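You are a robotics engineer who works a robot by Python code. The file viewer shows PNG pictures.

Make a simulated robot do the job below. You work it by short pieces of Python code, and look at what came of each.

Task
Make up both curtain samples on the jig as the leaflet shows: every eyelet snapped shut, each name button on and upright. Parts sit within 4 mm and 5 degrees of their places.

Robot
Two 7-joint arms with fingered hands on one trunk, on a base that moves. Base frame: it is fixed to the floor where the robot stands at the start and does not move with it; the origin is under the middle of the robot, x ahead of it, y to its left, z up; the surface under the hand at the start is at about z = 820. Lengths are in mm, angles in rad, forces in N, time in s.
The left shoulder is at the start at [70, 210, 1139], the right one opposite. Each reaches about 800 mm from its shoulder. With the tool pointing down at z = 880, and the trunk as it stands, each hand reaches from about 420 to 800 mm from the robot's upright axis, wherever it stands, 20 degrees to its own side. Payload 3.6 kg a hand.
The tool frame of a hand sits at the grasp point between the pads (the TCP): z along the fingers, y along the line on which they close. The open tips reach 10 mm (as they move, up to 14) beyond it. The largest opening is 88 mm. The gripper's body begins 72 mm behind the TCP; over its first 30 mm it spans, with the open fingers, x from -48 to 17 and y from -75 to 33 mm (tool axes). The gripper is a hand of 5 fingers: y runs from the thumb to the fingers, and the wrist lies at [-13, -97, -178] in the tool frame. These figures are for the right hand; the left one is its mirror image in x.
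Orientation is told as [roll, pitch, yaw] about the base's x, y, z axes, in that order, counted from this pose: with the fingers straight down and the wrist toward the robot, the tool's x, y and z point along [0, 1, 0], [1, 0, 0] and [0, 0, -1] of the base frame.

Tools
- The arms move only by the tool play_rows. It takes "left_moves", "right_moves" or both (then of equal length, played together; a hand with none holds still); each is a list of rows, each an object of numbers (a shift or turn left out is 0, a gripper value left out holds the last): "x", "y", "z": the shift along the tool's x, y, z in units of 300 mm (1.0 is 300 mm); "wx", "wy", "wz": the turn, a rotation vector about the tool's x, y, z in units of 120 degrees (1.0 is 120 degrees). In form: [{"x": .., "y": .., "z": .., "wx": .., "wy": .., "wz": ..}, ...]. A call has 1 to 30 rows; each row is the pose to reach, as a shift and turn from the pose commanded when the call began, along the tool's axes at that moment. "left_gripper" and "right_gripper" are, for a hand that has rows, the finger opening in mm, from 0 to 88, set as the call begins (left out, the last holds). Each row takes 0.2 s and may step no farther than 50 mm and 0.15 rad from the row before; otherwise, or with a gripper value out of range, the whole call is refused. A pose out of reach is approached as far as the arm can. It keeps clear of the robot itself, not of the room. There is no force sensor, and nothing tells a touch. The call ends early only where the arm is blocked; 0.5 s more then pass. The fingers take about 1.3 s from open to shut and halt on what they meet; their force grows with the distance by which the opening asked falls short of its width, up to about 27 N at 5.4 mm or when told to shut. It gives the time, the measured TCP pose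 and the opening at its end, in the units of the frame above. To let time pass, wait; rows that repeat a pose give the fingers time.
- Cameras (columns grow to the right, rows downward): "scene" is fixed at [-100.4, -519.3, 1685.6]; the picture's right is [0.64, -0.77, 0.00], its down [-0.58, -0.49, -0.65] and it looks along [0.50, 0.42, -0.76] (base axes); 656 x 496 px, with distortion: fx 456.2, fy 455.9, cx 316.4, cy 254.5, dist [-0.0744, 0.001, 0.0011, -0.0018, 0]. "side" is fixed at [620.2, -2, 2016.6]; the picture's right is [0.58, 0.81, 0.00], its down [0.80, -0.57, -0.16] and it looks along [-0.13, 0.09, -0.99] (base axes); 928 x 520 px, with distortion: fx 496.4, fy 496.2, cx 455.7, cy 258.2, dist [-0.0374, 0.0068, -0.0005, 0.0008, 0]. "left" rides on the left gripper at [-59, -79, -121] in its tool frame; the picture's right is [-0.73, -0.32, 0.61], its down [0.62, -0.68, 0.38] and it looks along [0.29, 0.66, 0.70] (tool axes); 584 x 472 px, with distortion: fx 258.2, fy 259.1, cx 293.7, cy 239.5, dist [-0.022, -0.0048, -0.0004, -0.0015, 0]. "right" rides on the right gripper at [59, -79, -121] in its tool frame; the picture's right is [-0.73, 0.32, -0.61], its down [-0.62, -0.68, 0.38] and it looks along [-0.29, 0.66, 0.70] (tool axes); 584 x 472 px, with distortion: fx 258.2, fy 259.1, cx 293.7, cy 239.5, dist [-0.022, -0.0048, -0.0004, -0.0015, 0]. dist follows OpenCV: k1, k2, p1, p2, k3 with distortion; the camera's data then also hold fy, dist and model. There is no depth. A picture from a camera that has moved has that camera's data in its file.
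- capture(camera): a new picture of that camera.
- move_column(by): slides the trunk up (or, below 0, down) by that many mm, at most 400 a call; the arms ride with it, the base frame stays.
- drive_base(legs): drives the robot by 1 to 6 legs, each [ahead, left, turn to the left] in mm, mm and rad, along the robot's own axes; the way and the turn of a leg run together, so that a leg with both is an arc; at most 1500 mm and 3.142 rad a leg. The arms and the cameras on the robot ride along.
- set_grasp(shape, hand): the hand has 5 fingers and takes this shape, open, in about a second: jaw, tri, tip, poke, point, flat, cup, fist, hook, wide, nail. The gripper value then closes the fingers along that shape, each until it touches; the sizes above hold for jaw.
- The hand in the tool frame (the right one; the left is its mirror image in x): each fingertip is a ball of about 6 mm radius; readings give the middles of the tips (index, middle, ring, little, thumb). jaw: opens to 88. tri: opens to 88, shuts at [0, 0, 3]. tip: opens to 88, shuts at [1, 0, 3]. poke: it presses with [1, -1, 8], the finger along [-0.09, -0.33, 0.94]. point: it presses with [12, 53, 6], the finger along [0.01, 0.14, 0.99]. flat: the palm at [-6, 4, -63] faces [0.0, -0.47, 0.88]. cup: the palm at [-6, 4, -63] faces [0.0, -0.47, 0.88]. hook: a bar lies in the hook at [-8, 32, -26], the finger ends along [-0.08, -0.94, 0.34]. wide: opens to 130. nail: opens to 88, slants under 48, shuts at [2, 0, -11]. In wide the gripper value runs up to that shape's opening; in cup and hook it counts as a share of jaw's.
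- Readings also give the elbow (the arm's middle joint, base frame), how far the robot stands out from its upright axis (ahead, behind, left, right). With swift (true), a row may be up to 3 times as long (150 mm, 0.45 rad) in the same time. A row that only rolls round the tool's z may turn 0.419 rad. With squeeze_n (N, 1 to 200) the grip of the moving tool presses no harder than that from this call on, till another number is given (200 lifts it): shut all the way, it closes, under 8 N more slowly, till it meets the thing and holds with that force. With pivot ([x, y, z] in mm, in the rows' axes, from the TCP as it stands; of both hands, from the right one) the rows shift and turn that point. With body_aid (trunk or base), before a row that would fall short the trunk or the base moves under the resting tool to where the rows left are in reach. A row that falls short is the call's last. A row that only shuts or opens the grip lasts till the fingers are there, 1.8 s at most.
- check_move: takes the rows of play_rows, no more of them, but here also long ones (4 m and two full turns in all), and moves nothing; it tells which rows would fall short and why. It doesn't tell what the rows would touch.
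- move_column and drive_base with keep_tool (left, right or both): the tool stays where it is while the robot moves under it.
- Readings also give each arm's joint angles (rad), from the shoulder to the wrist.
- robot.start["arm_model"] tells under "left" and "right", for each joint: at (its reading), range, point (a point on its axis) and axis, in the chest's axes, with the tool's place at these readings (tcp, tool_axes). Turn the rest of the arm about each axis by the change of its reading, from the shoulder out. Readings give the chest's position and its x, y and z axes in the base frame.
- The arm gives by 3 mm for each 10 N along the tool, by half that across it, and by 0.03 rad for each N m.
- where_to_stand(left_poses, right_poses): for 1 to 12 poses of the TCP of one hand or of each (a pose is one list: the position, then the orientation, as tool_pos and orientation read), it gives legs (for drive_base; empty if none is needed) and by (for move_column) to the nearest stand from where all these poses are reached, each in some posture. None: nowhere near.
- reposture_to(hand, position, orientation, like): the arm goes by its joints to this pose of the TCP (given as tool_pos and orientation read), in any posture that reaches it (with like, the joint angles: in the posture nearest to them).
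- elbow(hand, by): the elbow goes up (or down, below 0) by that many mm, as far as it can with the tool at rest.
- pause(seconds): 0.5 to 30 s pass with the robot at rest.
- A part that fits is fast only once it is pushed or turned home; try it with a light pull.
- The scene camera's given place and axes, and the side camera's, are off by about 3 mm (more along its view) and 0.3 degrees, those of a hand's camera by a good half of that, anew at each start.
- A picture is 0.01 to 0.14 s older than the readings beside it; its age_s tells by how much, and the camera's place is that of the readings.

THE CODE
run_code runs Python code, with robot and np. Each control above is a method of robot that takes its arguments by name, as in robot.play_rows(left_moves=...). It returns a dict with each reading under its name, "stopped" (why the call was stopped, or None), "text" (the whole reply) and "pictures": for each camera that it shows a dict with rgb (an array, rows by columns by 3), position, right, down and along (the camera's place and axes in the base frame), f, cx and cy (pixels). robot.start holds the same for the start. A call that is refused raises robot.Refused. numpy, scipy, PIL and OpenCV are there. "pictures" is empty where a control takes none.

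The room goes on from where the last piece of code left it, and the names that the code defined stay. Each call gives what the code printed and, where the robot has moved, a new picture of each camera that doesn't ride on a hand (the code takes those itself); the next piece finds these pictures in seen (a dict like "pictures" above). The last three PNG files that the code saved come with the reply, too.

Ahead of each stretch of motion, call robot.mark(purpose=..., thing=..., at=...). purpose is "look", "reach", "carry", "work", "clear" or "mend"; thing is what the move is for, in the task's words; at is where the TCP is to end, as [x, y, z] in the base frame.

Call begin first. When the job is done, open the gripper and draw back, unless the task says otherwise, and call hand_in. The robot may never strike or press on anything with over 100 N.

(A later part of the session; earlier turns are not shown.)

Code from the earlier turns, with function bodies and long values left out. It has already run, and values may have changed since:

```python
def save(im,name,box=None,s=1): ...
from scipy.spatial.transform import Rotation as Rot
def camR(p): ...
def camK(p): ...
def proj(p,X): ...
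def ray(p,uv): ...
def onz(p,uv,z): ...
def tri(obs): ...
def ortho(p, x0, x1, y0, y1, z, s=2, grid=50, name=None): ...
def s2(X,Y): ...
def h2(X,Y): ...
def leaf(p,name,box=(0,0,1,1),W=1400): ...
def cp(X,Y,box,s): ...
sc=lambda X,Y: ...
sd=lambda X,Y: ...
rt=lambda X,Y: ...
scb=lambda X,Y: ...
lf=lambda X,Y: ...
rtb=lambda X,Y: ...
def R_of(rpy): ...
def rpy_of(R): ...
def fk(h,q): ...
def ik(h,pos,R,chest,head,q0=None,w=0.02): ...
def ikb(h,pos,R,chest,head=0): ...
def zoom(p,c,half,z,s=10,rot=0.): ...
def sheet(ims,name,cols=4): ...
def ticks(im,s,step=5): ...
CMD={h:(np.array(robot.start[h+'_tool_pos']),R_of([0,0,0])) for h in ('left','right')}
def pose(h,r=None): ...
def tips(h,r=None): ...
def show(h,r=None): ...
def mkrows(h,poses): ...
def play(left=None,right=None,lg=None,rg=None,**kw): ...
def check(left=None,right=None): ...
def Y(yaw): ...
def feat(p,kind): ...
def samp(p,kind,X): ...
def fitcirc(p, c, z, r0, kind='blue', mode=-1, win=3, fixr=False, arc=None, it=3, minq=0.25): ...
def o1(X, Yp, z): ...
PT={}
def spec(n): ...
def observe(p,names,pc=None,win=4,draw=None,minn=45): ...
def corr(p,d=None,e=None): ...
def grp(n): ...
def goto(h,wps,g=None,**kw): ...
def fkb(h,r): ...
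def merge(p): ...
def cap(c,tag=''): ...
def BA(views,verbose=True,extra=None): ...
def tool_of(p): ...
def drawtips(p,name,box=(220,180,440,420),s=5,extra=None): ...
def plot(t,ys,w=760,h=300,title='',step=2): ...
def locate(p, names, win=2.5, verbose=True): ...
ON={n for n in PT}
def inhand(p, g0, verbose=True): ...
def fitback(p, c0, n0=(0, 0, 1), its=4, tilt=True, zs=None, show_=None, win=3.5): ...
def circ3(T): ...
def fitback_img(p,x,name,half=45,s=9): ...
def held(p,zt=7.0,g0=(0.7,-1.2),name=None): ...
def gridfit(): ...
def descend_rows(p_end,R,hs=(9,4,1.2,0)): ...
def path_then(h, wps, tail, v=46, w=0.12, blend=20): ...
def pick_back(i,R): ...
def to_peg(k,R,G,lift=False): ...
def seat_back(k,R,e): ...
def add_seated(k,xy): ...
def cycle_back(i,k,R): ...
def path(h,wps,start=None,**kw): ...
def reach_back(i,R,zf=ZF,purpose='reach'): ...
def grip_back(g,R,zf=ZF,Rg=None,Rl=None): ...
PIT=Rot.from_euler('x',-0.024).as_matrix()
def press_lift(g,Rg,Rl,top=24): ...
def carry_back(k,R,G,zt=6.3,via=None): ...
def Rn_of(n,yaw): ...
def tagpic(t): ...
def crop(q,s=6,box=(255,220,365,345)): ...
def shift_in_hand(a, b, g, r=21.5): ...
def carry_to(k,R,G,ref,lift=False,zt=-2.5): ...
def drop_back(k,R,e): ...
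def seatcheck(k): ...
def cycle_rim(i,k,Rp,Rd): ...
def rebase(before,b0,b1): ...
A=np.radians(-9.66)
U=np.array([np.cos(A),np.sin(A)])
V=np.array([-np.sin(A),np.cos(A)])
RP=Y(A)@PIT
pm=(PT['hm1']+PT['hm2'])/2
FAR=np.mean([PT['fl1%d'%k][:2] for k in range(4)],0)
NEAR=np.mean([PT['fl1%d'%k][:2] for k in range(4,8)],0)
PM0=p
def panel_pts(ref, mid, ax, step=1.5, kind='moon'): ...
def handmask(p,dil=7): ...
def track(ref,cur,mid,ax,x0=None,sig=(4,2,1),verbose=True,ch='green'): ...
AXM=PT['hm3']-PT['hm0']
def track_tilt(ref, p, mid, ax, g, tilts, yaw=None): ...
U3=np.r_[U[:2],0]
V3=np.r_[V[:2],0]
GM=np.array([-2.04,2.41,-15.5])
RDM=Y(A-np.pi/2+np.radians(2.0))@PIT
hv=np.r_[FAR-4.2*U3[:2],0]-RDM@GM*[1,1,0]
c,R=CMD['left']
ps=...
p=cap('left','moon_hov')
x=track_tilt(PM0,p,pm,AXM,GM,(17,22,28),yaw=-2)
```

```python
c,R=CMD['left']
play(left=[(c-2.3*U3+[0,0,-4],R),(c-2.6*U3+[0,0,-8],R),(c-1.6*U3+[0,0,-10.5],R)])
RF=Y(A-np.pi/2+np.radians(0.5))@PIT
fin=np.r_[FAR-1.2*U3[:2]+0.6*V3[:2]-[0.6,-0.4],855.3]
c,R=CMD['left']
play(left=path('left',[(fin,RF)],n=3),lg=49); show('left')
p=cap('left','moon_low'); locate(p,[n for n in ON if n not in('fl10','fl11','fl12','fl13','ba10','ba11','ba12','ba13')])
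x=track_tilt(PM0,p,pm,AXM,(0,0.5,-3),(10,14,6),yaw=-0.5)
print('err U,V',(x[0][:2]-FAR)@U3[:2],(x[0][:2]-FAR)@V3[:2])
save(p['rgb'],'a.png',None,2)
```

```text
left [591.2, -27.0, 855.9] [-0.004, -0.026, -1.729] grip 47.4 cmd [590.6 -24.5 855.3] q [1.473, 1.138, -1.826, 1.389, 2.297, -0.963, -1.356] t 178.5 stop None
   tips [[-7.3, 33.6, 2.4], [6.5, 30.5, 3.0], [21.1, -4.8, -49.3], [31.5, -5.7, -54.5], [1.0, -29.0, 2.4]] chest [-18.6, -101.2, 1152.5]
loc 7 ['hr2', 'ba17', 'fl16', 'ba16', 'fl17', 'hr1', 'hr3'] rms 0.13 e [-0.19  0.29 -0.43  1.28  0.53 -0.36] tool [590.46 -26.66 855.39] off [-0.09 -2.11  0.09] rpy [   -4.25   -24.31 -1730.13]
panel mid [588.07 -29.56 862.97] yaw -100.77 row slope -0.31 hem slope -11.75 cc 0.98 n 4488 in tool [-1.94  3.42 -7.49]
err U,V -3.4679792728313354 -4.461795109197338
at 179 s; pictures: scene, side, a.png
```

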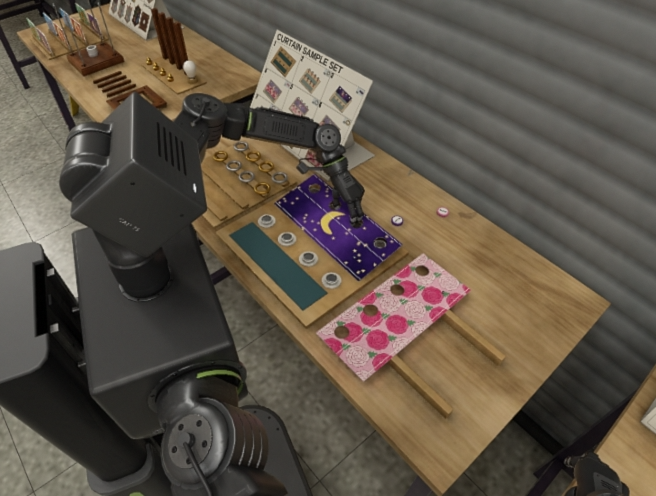

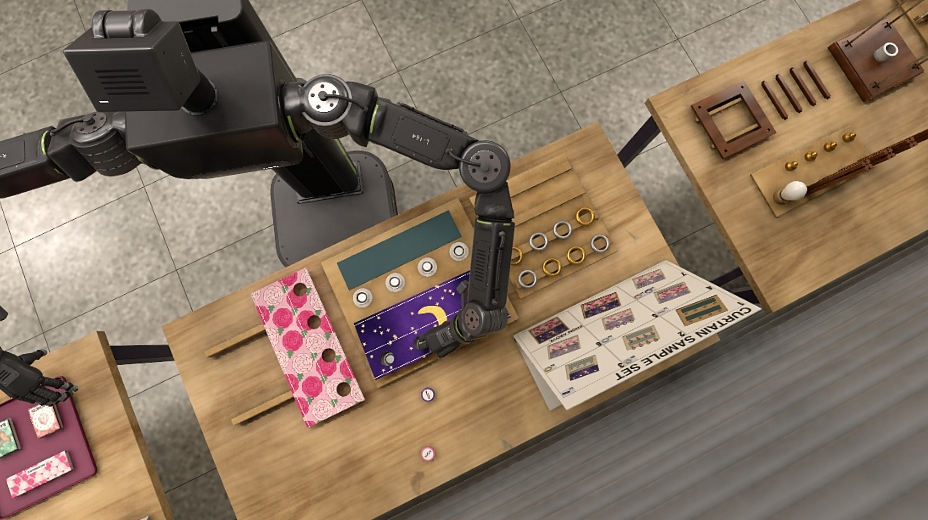

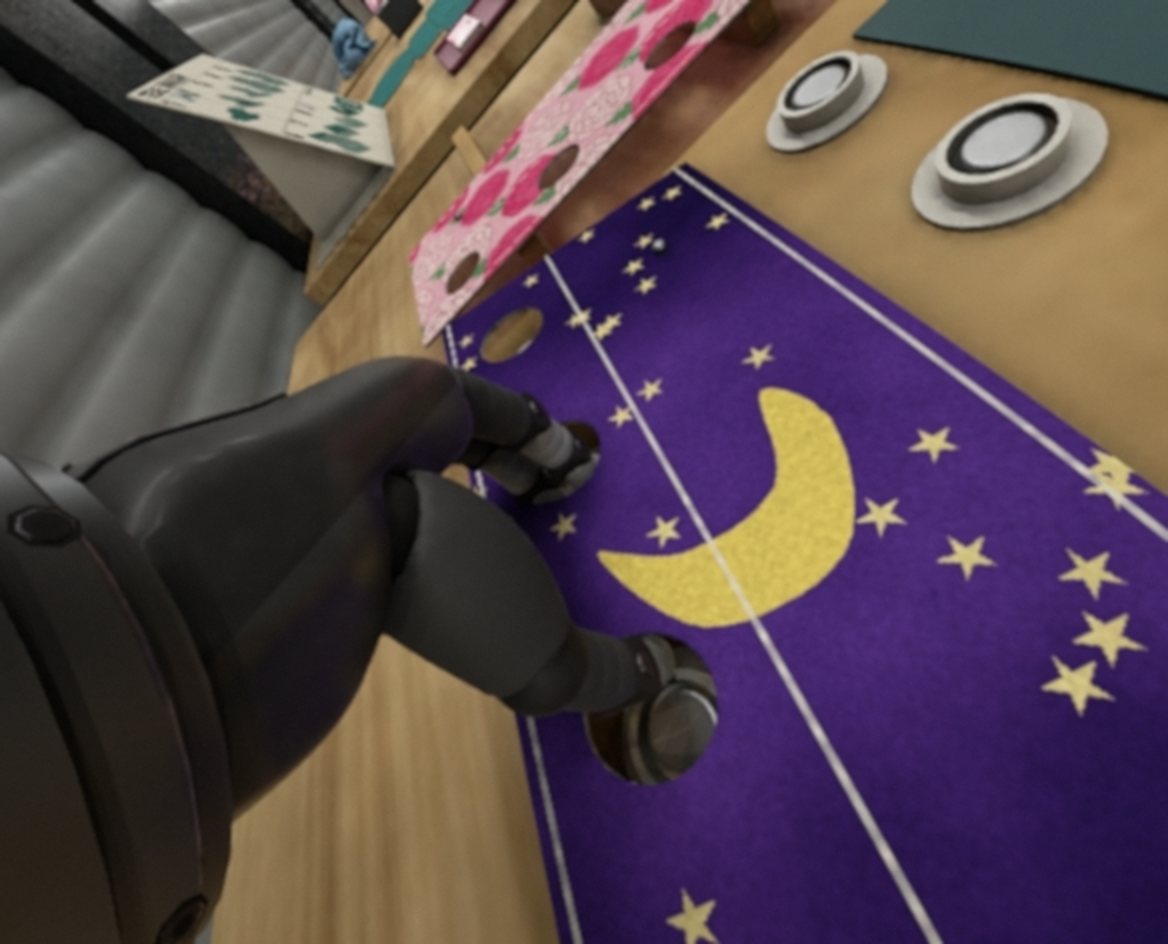

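```python
c,R=CMD['left']
R2=Rot.from_rotvec([0,0,np.radians(0.6)]).as_matrix()@R
play(left=path('left',[(c+4.2*V3+1.2*U3,R2)],n=3)); show('left')
NF=lambda:[n for n in ON if n not in('fl10','fl11','fl12','fl13','ba10','ba11','ba12','ba13')]
p=cap('left','moon_low2'); locate(p,NF())
x=track_tilt(PM0,p,pm,AXM,(-1.9,3.4,-7),(11,14,6),yaw=-1.5)
print('err U,V',(x[0][:2]-FAR)@U3[:2],(x[0][:2]-FAR)@V3[:2])
save(p['rgb'],'a.png',None,2)
```

```text
left [591.0, -20.3, 855.6] [-0.005, -0.025, -1.724] grip 49.7 cmd [592.4 -20.6 855.3] q [1.468, 1.143, -1.822, 1.381, 2.299, -0.967, -1.361] t 179.8 stop None
   tips [[-8.0, 31.1, 2.9], [6.5, 30.5, 3.0], [20.5, -5.6, -47.0], [29.6, -6.6, -52.1], [-0.2, -33.4, 1.3]] chest [-17.7, -100.5, 1151.0]
loc 7 ['hr2', 'ba17', 'fl16', 'ba16', 'fl17', 'hr1', 'hr3'] rms 0.13 e [ 0.99 -0.48 -0.63  1.31  0.2   1.66] tool [592.45 -20.98 854.93] off [ 0.01 -0.37 -0.37] rpy [   -4.97   -23.48 -1721.26]
panel mid [590.86 -21.17 850.46] yaw -98.81 row slope -0.02 hem slope -4.67 cc 0.99 n 4362 in tool [-1.52  0.32  4.49]
err U,V -2.127077391485614 4.279399575132631
at 180 s; pictures: scene, side, a.png
```

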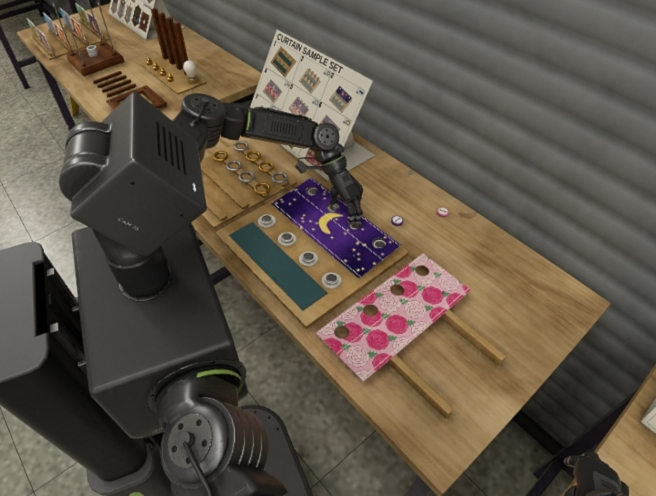

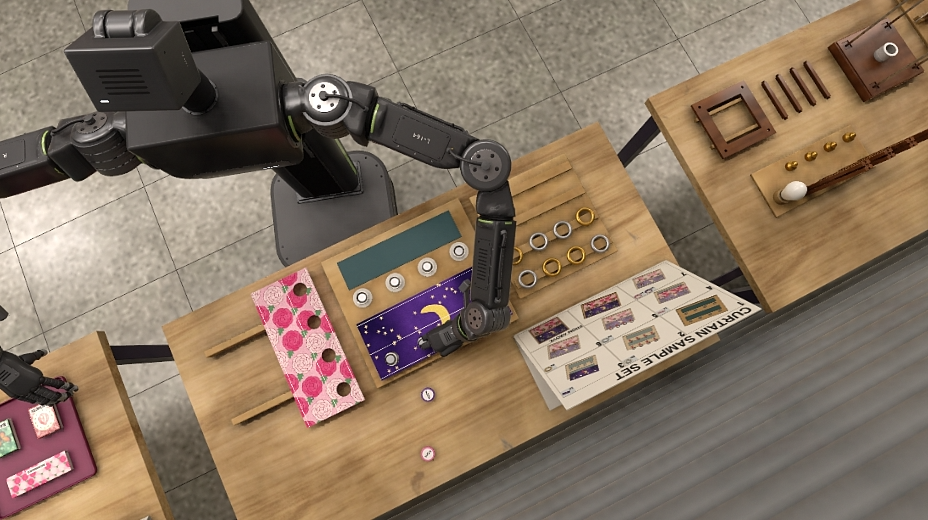

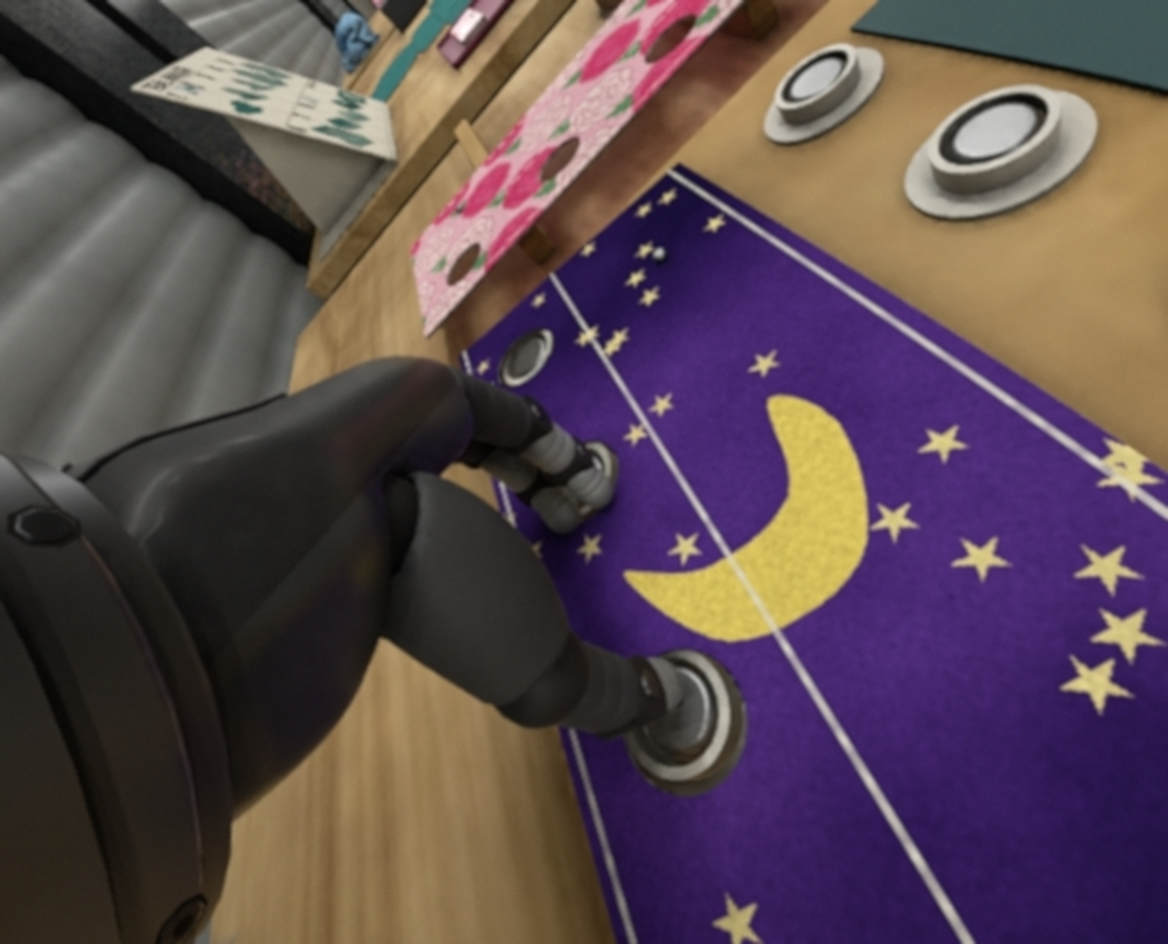

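```python
c,R=CMD['left']; tg=c-6.5*V3+2.2*U3
robot.mark(purpose='carry',thing='moon panel: slide its holes onto the eyelet backs',at=[float(v) for v in tg])
play(left=[(c+(tg-c)*f,R) for f in (0.3,0.55,0.8,1)]); show('left')
p=cap('left','moon_low3'); locate(p,NF())
def ptrack(ref,p,mid,ax,row,starts):
    best=None; axn=ax/np.linalg.norm(ax)
    for z,tl in starts:
        rv=(Rot.from_rotvec([0,0,-np.pi/2])*Rot.from_rotvec(axn*np.radians(tl))).as_rotvec()
        y=track(ref,p,mid,ax,x0=np.r_[row,z,rv],verbose=False,sig=(5,2.5))
        if best is None or y[3]>best[3]: best=y
        if y[3]>0.95: break
    x=track(ref,p,mid,ax,x0=best[0],sig=(2,1)); print('err U,V',(x[0][:2]-row)@U3[:2],(x[0][:2]-row)@V3[:2]); return x
x=ptrack(PM0,p,pm,AXM,FAR,[(842,0),(850,4.7)])
save(p['rgb'],'a.png',None,2)
```

```text
left [592.5, -28.1, 854.0] [-0.005, -0.024, -1.724] grip 48.0 cmd [593.5 -27.4 855.3] q [1.47, 1.129, -1.82, 1.379, 2.293, -0.962, -1.346] t 181.0 stop None
   tips [[-6.2, 31.3, 3.0], [6.5, 30.5, 3.0], [20.5, -5.6, -47.0], [29.6, -6.6, -52.1], [-0.2, -30.6, 1.6]] chest [-17.6, -100.4, 1151.0]
loc 7 ['hr2', 'ba17', 'fl16', 'ba16', 'fl17', 'hr1', 'hr3'] rms 0.15 e [0.19 0.31 0.06 1.86 0.81 2.2 ] tool [593.02 -27.69 854.79] off [-0.5  -0.3  -0.51] rpy [   -7.07   -22.04 -1721.78]
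panel mid [591.56 -25.25 841.68] yaw -99.71 row slope -0.05 hem slope 0.09 cc 0.99 n 4301 in tool [-1.71 -2.48 13.06]
err U,V -0.7450898398140577 0.3728663297355416
at 181 s; pictures: scene, side, a.png
```

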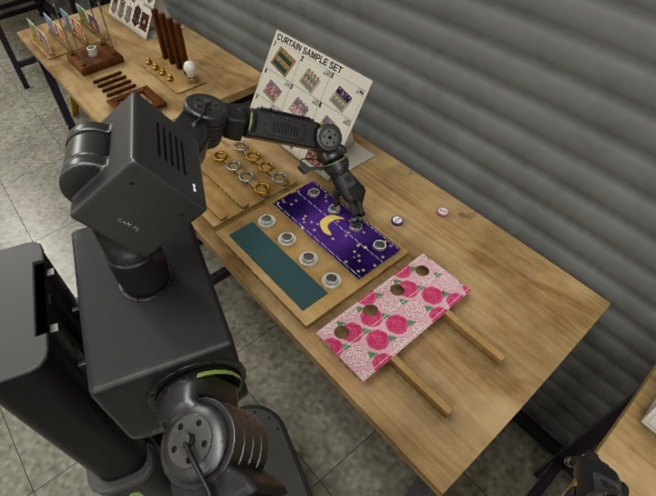

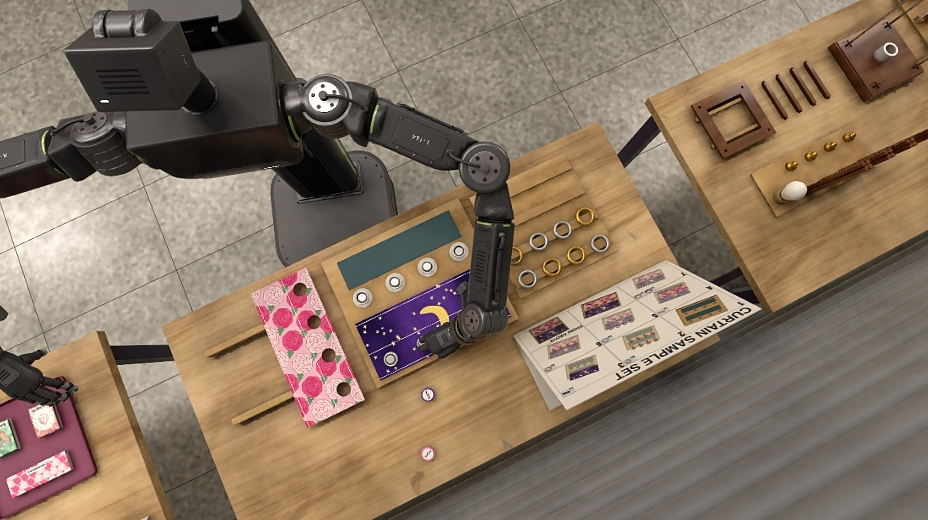

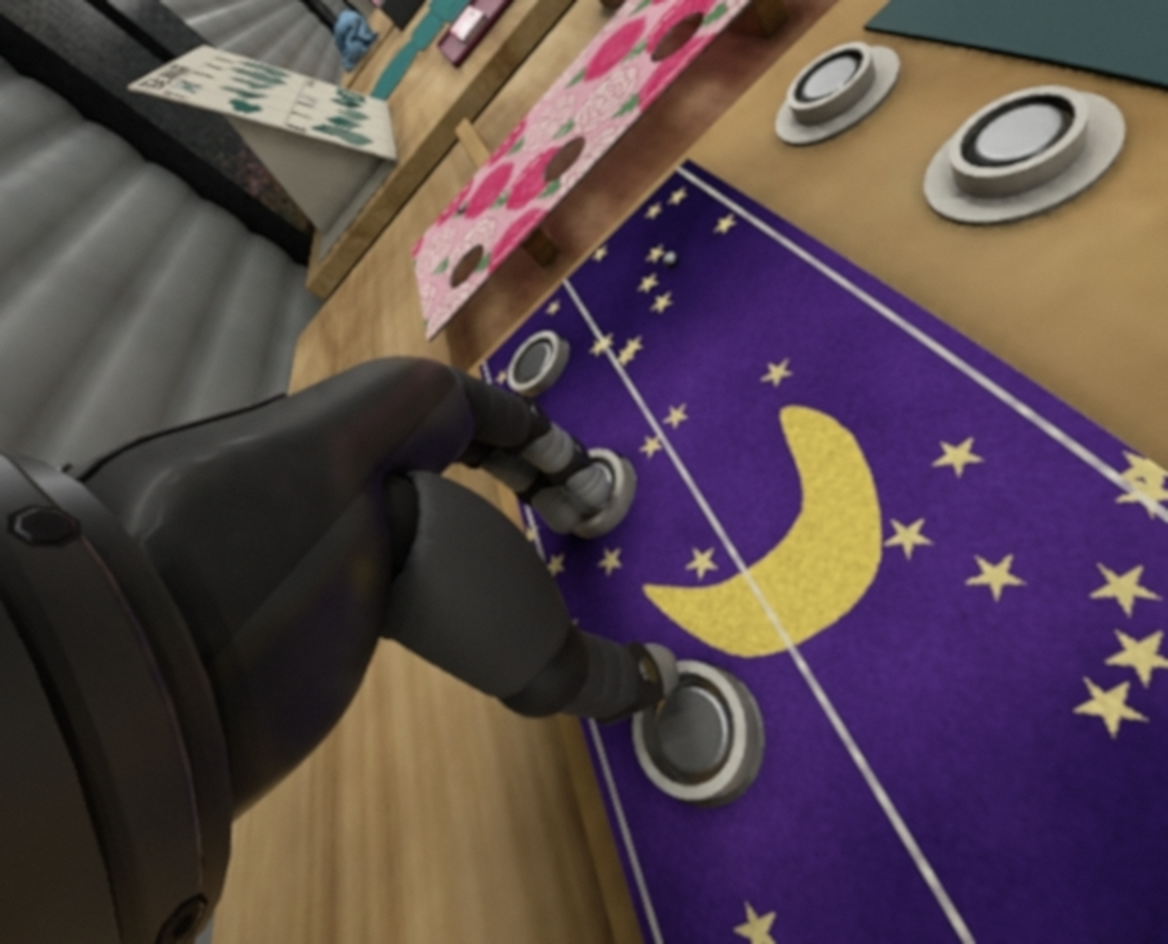

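```python
XM=x[0].copy(); PMS=p
for k in range(4): ON.discard('fl1%d'%k)
pr=(PT['hr1']+PT['hr2'])/2; AXR=PT['hr3']-PT['hr0']; print(pr,np.degrees(np.arctan2(AXR[1],AXR[0])))
tg=np.r_[pr[:2]+1.0*U3[:2],862.]
c,R=CMD['left']
ps=path('left',[(np.r_[c[:2],880],R),(np.r_[tg[:2],884],RP),(tg+[0,0,4],RP)],v=44,w=0.135,blend=22)+[(tg,RP)]
print(len(ps)); r=check(left=ps)
if 'every row' in r['text']:
    robot.mark(purpose='reach',thing='rose panel',at=[float(tg[0]),float(tg[1]),839.])
    play(left=ps,lg=62); show('left')
    p=cap('left','rose_at'); locate(p,list(ON)); PR0=p; t,Rt=tool_of(p)
    print([Rt.T@(PT[n]-t) for n in('hr1','hr2')])
    save(p['rgb'],'a.png',None,2)
```

```text
[ 438.38 -255.    852.32] -9.612195414900475
16
every row is in reach
left fingertips at the last pose, as now bent (base frame): [[468.0, -268.0, 859.0], [470.0, -254.0, 859.0], [435.0, -234.0, 908.0], [436.0, -225.0, 913.0], [409.0, -251.0, 859.0]]
left [437.5, -257.6, 862.7] [-0.001, -0.016, -0.17] grip 60.4 cmd [ 439.4 -255.2  862. ] q [1.784, 0.356, -2.166, 2.028, 0.883, -1.33, 2.173] t 184.7 stop None
   tips [[-7.2, 36.7, 3.2], [6.3, 36.6, 2.8], [20.5, -5.6, -47.0], [29.6, -6.6, -52.1], [-0.4, -37.4, 2.4]] chest [-18.6, -101.3, 1147.1]
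loc 5 ['hr2', 'ba17', 'br', 'hr1', 'hr3'] rms 0.14 e [ 0.17  0.26 -0.3   0.52 -0.5   0.11] tool [ 437.55 -257.1   861.93] off [-1.82 -1.93 -0.07] rpy [  -1.4   -16.52 -168.65]
[array([  2.11, -42.01,   8.92]), array([ 2.32, 42.63, 10.32])]
at 185 s; pictures: scene, side, a.png
```

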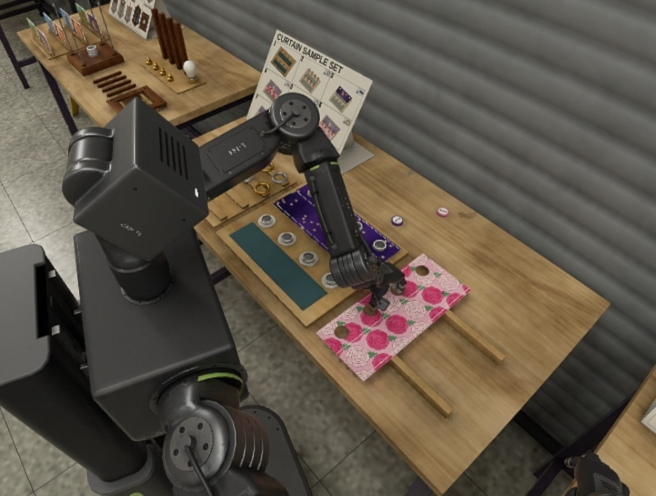

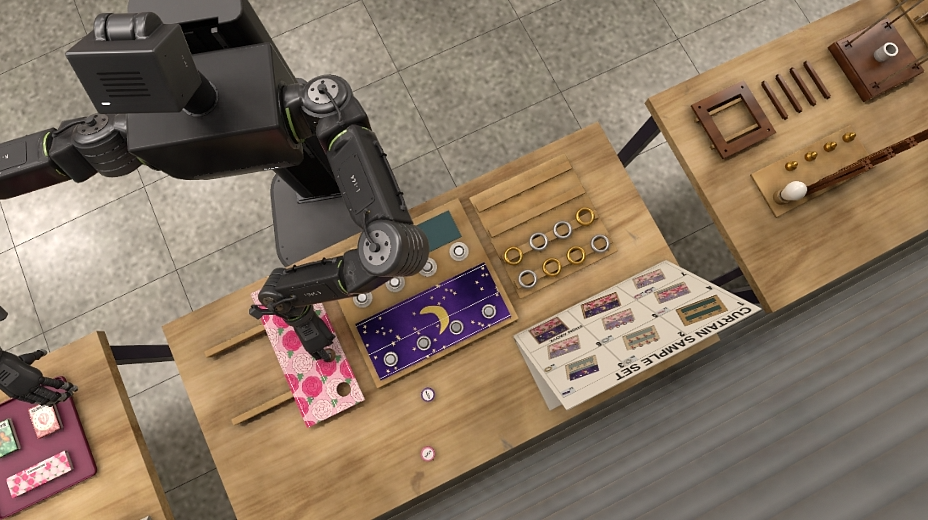

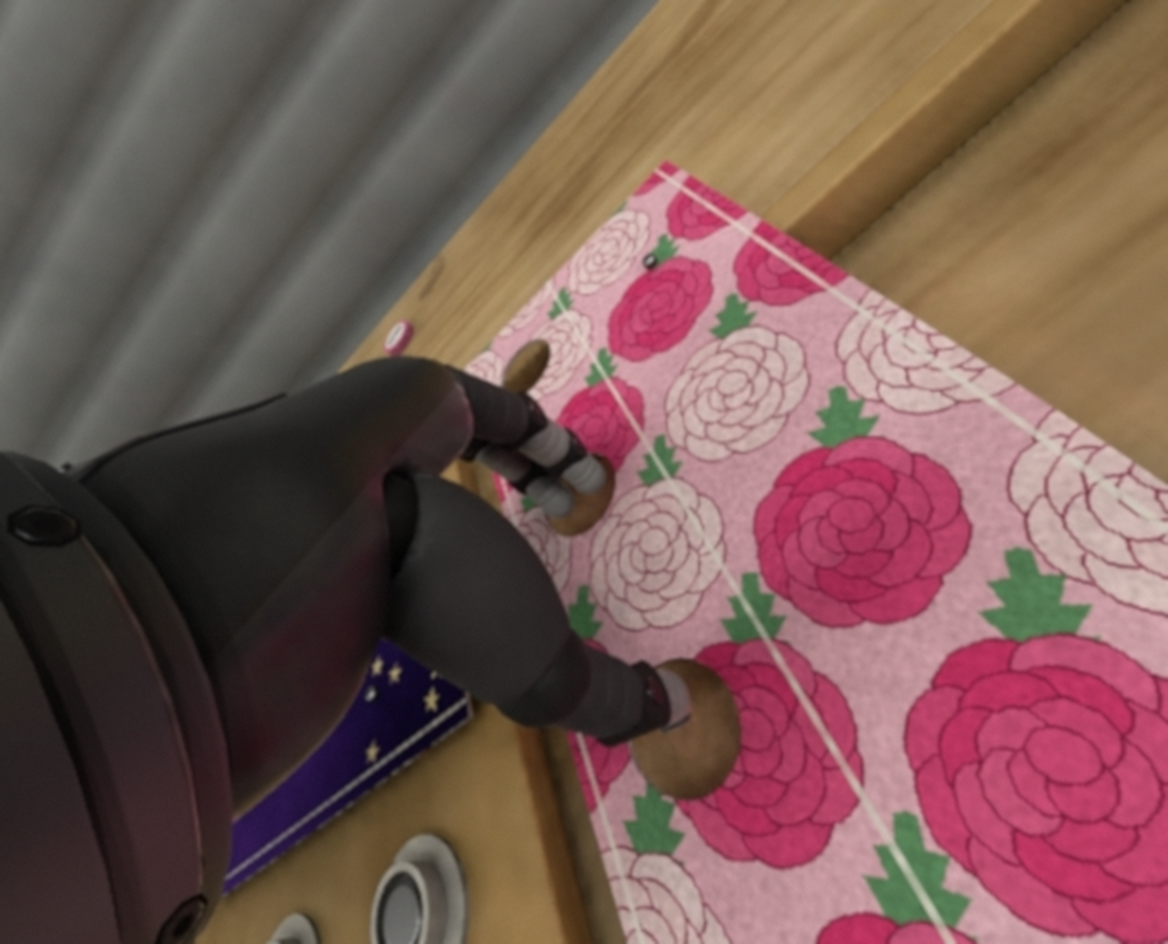

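```python
c,R=CMD['left']; tg=np.r_[(c+1.9*V3+1.0*U3)[:2],838.6]
robot.mark(purpose='reach',thing='rose panel',at=[float(v) for v in tg])
play(left=[(np.r_[tg[:2],z],R) for z in (860.5,855,848,842.5,839.6,838.6)]); show('left')
p=cap('left','rose_deep'); x=track(PR0,p,pr,AXR,x0=np.r_[pr,0,0,0])
t,Rt=tool_of(p); g=Rt.T@(x[0][:3]-t)
if abs(g[0])>3.5 or abs(g[1])>4 or not -17<g[2]<-12 or x[3]<0.9: save(p['rgb'],'a.png',None,2); raise SystemExit('check')
for k in range(4): ON.discard('hr%d'%k)
robot.mark(purpose='carry',thing='rose panel onto the near row of eyelet backs',at=[float(NEAR[0]),float(NEAR[1]),855.])
play(left=[CMD['left']],lg=28); show('left')
p1=cap('left','rose_grip'); x=track(PR0,p1,pr,AXR,x0=x[0])
c,R=CMD['left']
play(left=[(c+[0,0,h],R) for h in (3,10,20,31,42,50,54)]); show('left')
p=cap('left','rose_lift'); x=track_tilt(PR0,p,pr,AXR,(-2,2.4,-15.5),(17,23,30,10),yaw=-2)
save(p['rgb'],'a.png',None,2)
```

```text
left [439.2, -255.1, 838.7] [-0.002, -0.017, -0.171] grip 60.4 cmd [ 440.7 -253.5  838.6] q [1.766, 0.321, -2.239, 1.997, 0.843, -1.278, 2.227] t 186.8 stop None
   tips [[-7.2, 36.7, 3.2], [6.3, 36.6, 2.8], [20.5, -5.6, -47.0], [29.6, -6.6, -52.1], [-0.4, -37.4, 2.4]] chest [-18.4, -101.5, 1147.8]
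panel mid [ 438.72 -255.58  852.84] yaw -9.68 row slope 0.07 hem slope 0.03 cc 0.99 n 4497 in tool [ -0.93  -0.82 -14.28]
left [439.3, -255.1, 838.7] [-0.002, -0.017, -0.171] grip 35.9 cmd [ 440.7 -253.5  838.6] q [1.766, 0.321, -2.239, 1.997, 0.843, -1.278, 2.227] t 188.1 stop None
   tips [[-7.7, 25.2, 2.9], [6.7, 21.7, 1.6], [20.9, -6.6, -49.9], [29.1, -6.8, -54.7], [0.1, -23.1, 1.7]] chest [-18.3, -101.5, 1147.8]
panel mid [ 441.83 -256.3   854.48] yaw -11.49 row slope -0.46 hem slope -0.38 cc 0.99 n 4514 in tool [ -1.07   2.33 -15.91]
left [439.3, -255.6, 892.0] [-0.002, -0.017, -0.171] grip 35.1 cmd [ 440.7 -253.5  892.6] q [1.93, 0.323, -2.241, 2.059, 0.981, -1.248, 2.203] t 190.0 stop None
   tips [[-6.9, 25.1, 4.7], [7.5, 18.6, 1.8], [20.7, -2.7, -55.4], [31.0, -4.4, -59.8], [0.0, -21.3, 1.5]] chest [-18.3, -102.8, 1150.8]
panel mid [ 441.25 -257.53  909.33] yaw -11.86 row slope -0.11 hem slope -17.69 cc 0.99 n 4525 in tool [ -2.1    2.19 -16.96]
at 190 s; pictures: scene, side, a.png
```

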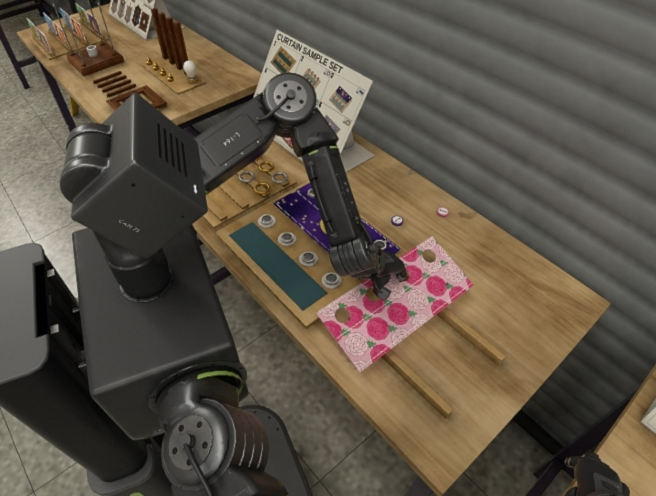

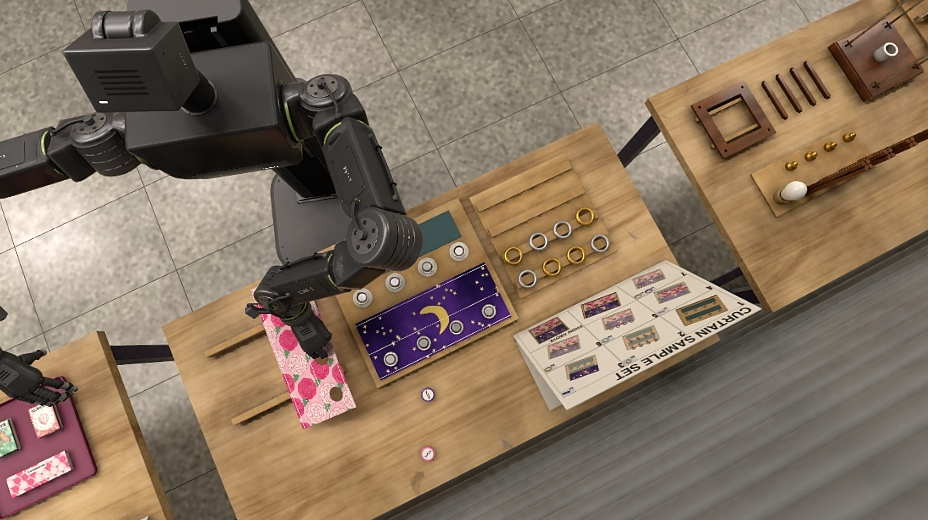

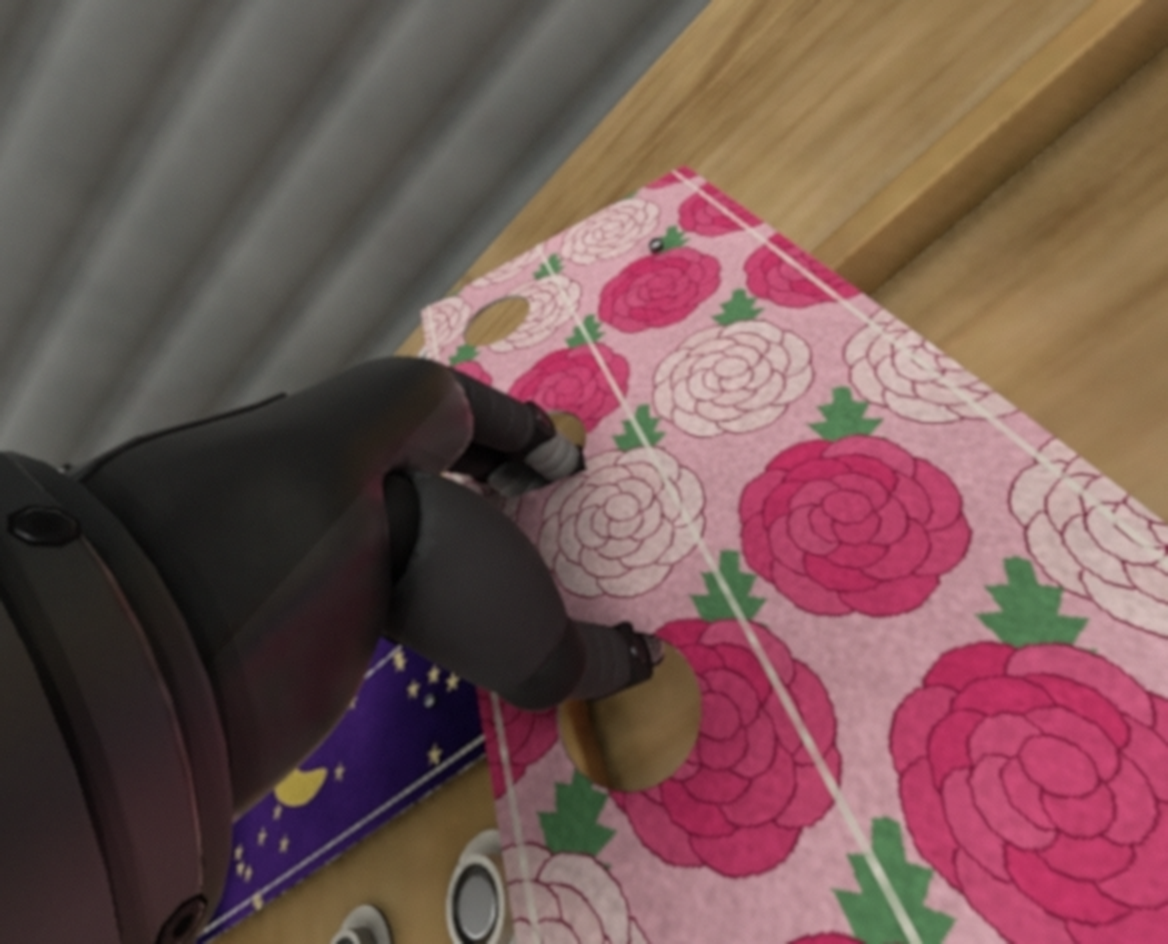

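```python
GR=np.array([-1.9,2.3,-17.2]); RDR=Y(A-np.pi/2+np.radians(2.2))@PIT
hv=np.r_[NEAR-6.5*U3[:2]-0.8*V3[:2]-[0.7,-0.5],0]-RDR@GR*[1,1,0]; hv[2]=866
ps=path('left',[(np.array([440,-130,895.]),Y(-0.93)@PIT),(np.r_[hv[:2],880],RDR)],v=32,w=0.115,blend=60)+[(hv+[0,0,5],RDR),(hv,RDR)]
print(len(ps)); r=check(left=ps)
if 'every row' in r['text']:
    robot.mark(purpose='carry',thing='rose panel onto the near row of eyelet backs',at=[float(hv[0]),float(hv[1]),855.])
    play(left=ps); show('left')
    for k in range(4,8): ON.discard('fl1%d'%k)
    NN=lambda:[n for n in ON if n not in('ba14','ba15','ba16','ba17')]
    p=cap('left','rose_hov'); locate(p,NN())
    x=track_tilt(PR0,p,pr,AXR,GR,(19,24,28),yaw=-2)
    print('err U,V',(x[0][:2]-NEAR)@U3[:2],(x[0][:2]-NEAR)@V3[:2])
    save(p['rgb'],'a.png',None,2)
```

```text
18
every row is in reach
left fingertips at the last pose, as now bent (base frame): [[419.0, -22.0, 862.0], [434.0, -17.0, 864.0], [451.0, 4.0, 920.0], [461.0, 4.0, 925.0], [432.0, 24.0, 863.0]]
left [430.0, 2.7, 866.6] [0.001, -0.023, -1.7] grip 34.5 cmd [429.7   3.5 866. ] q [1.883, 1.597, -2.262, 2.138, 1.923, -0.784, -0.976] t 194.0 stop None
   tips [[-7.0, 25.0, 2.5], [7.5, 18.6, 1.8], [20.7, -2.7, -55.4], [31.0, -4.4, -59.8], [0.0, -21.3, 1.5]] chest [-19.1, -100.0, 1150.3]
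loc 1 ['ba11'] rms 0.06 e [-0.16 -0.02 -0.24 -0.03  0.37 -0.01] tool [429.84   4.03 866.7 ] off [0.1 0.5 0.7] rpy [    0.06   -23.4  -1699.63]
panel mid [427.61   2.75 883.87] yaw -99.60 row slope -0.55 hem slope -18.34 cc 0.98 n 4507 in tool [ -2.05   1.96 -17.12]
err U,V -7.418625271104194 0.4046459579475511
at 194 s; pictures: scene, side, a.png
```

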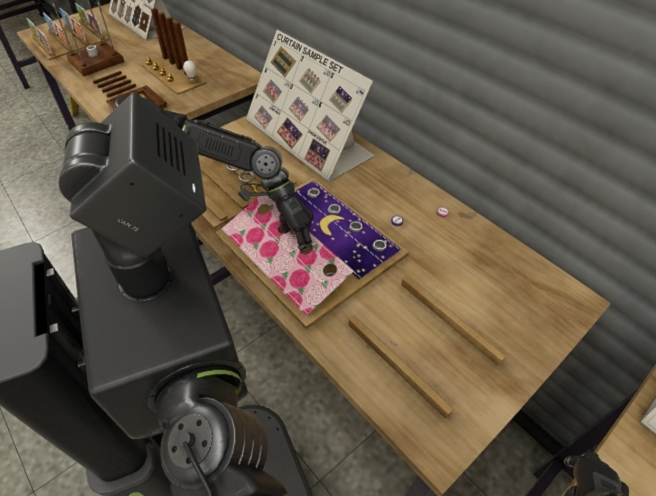

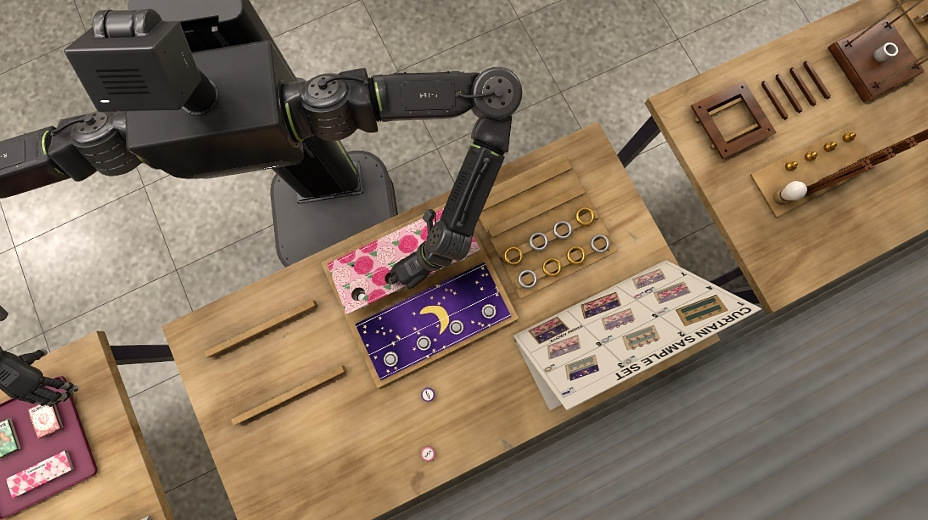

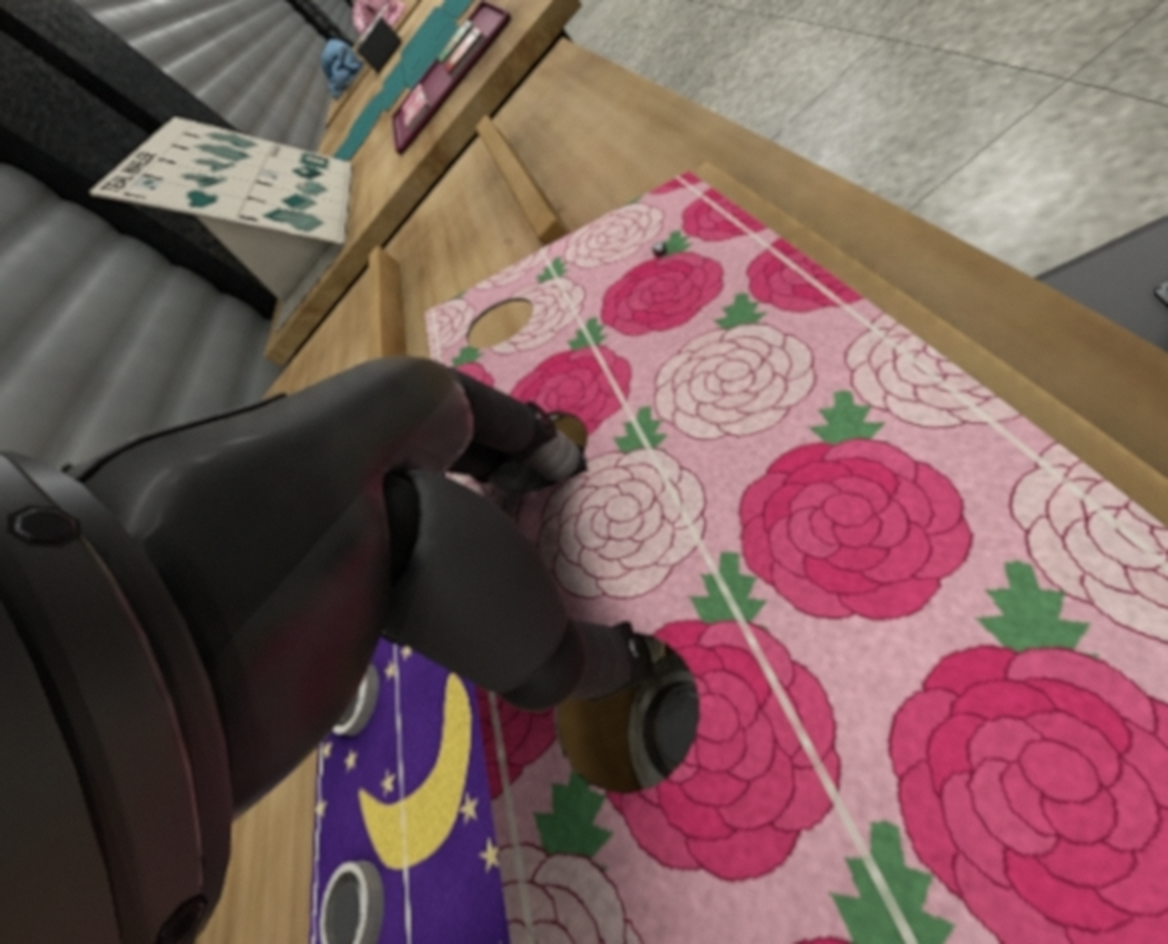

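```python
c,R=CMD['left']
play(left=[(c+1.8*U3-0.9*V3+[0,0,-4.5],R),(c+2.2*U3-0.9*V3+[0,0,-8.5],R),(c+3.6*U3-0.9*V3+[0,0,-10.6],R)])
R2=Rot.from_rotvec([0,0,np.radians(-0.6)]).as_matrix()@R
play(left=path('left',[(c+6.2*U3-0.9*V3+[0,0,-10.6],R2)],n=3),lg=56); show('left')
p=cap('left','rose_low'); locate(p,list(ON))
x=ptrack(PR0,p,pr,AXR,NEAR,[(842,0),(850,4.7),(860,10)])
save(p['rgb'],'a.png',None,2)
```

```text
left [435.3, 1.0, 854.7] [-0.002, -0.025, -1.708] grip 60.1 cmd [435.7   1.6 855.4] q [1.854, 1.552, -2.278, 2.1, 1.953, -0.74, -1.018] t 196.3 stop None
   tips [[-7.3, 34.6, 2.7], [7.2, 33.6, 3.7], [20.7, -5.4, -49.2], [30.6, -6.7, -54.6], [-0.1, -40.0, 2.2]] chest [-19.1, -100.0, 1150.2]
loc 3 ['ba17', 'ba15', 'ba16'] rms 0.67 e [ 0.55 -0.71 -0.01  0.93 -0.21 -0.3 ] tool [436.03   0.41 855.43] off [ 0.33 -1.19  0.03] rpy [   -2.31   -22.97 -1708.77]
panel mid [434.95   0.54 849.03] yaw -99.74 row slope -1.01 hem slope -1.95 cc 0.99 n 4544 in tool [-1.07 -0.13  6.4 ]
err U,V 0.18781498692422194 -0.5404992220491229
at 196 s; pictures: scene, side, a.png
```

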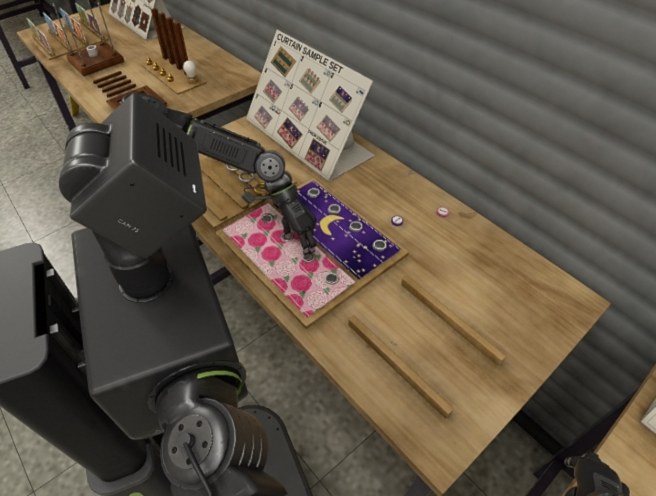

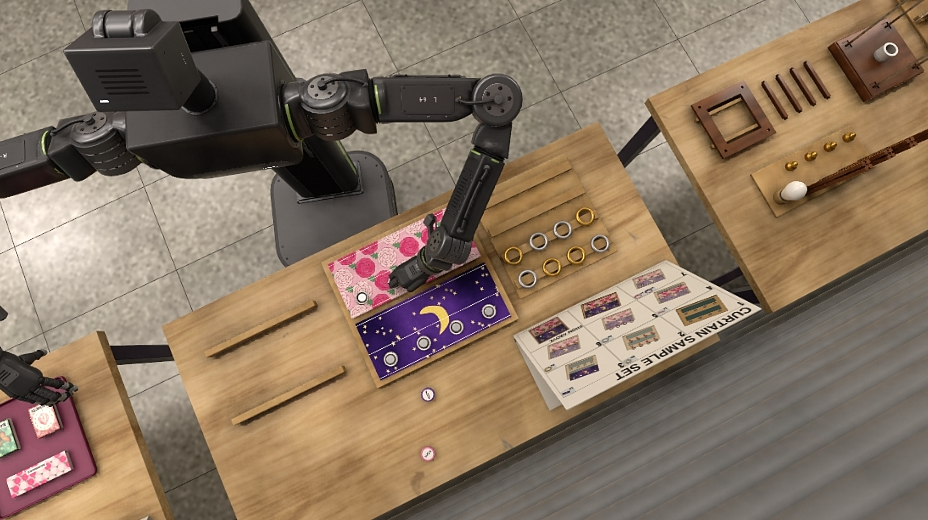

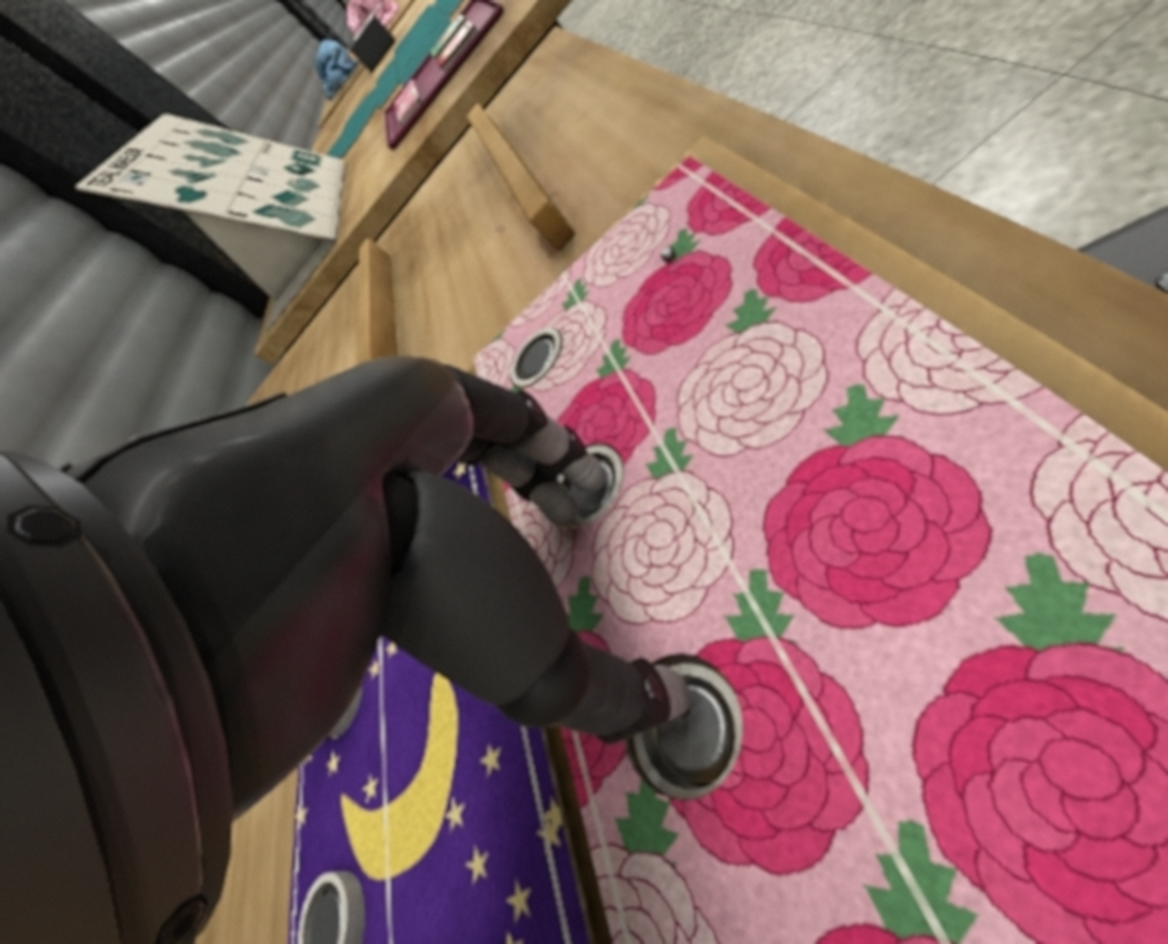

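```python
p=cap('left','rose_low2'); locate(p,list(ON))
x=ptrack(PR0,p,pr,AXR,NEAR,[(842,0),(850,4.7),(860,10)])
save(p['rgb'],'a.png',None,2)
```

```text
loc 3 ['ba17', 'ba15', 'ba16'] rms 0.56 e [ 0.65 -0.8   0.01  0.99 -0.22 -0.41] tool [436.13   0.32 855.45] off [ 0.43 -1.28  0.05] rpy [   -2.3    -22.91 -1708.89]
panel mid [435.05   0.45 849.04] yaw -99.75 row slope -1.02 hem slope -1.94 cc 0.99 n 4519 in tool [-1.07 -0.13  6.41]
err U,V 0.3020491305517534 -0.6096415799760896
at 196 s; pictures: a.png
```

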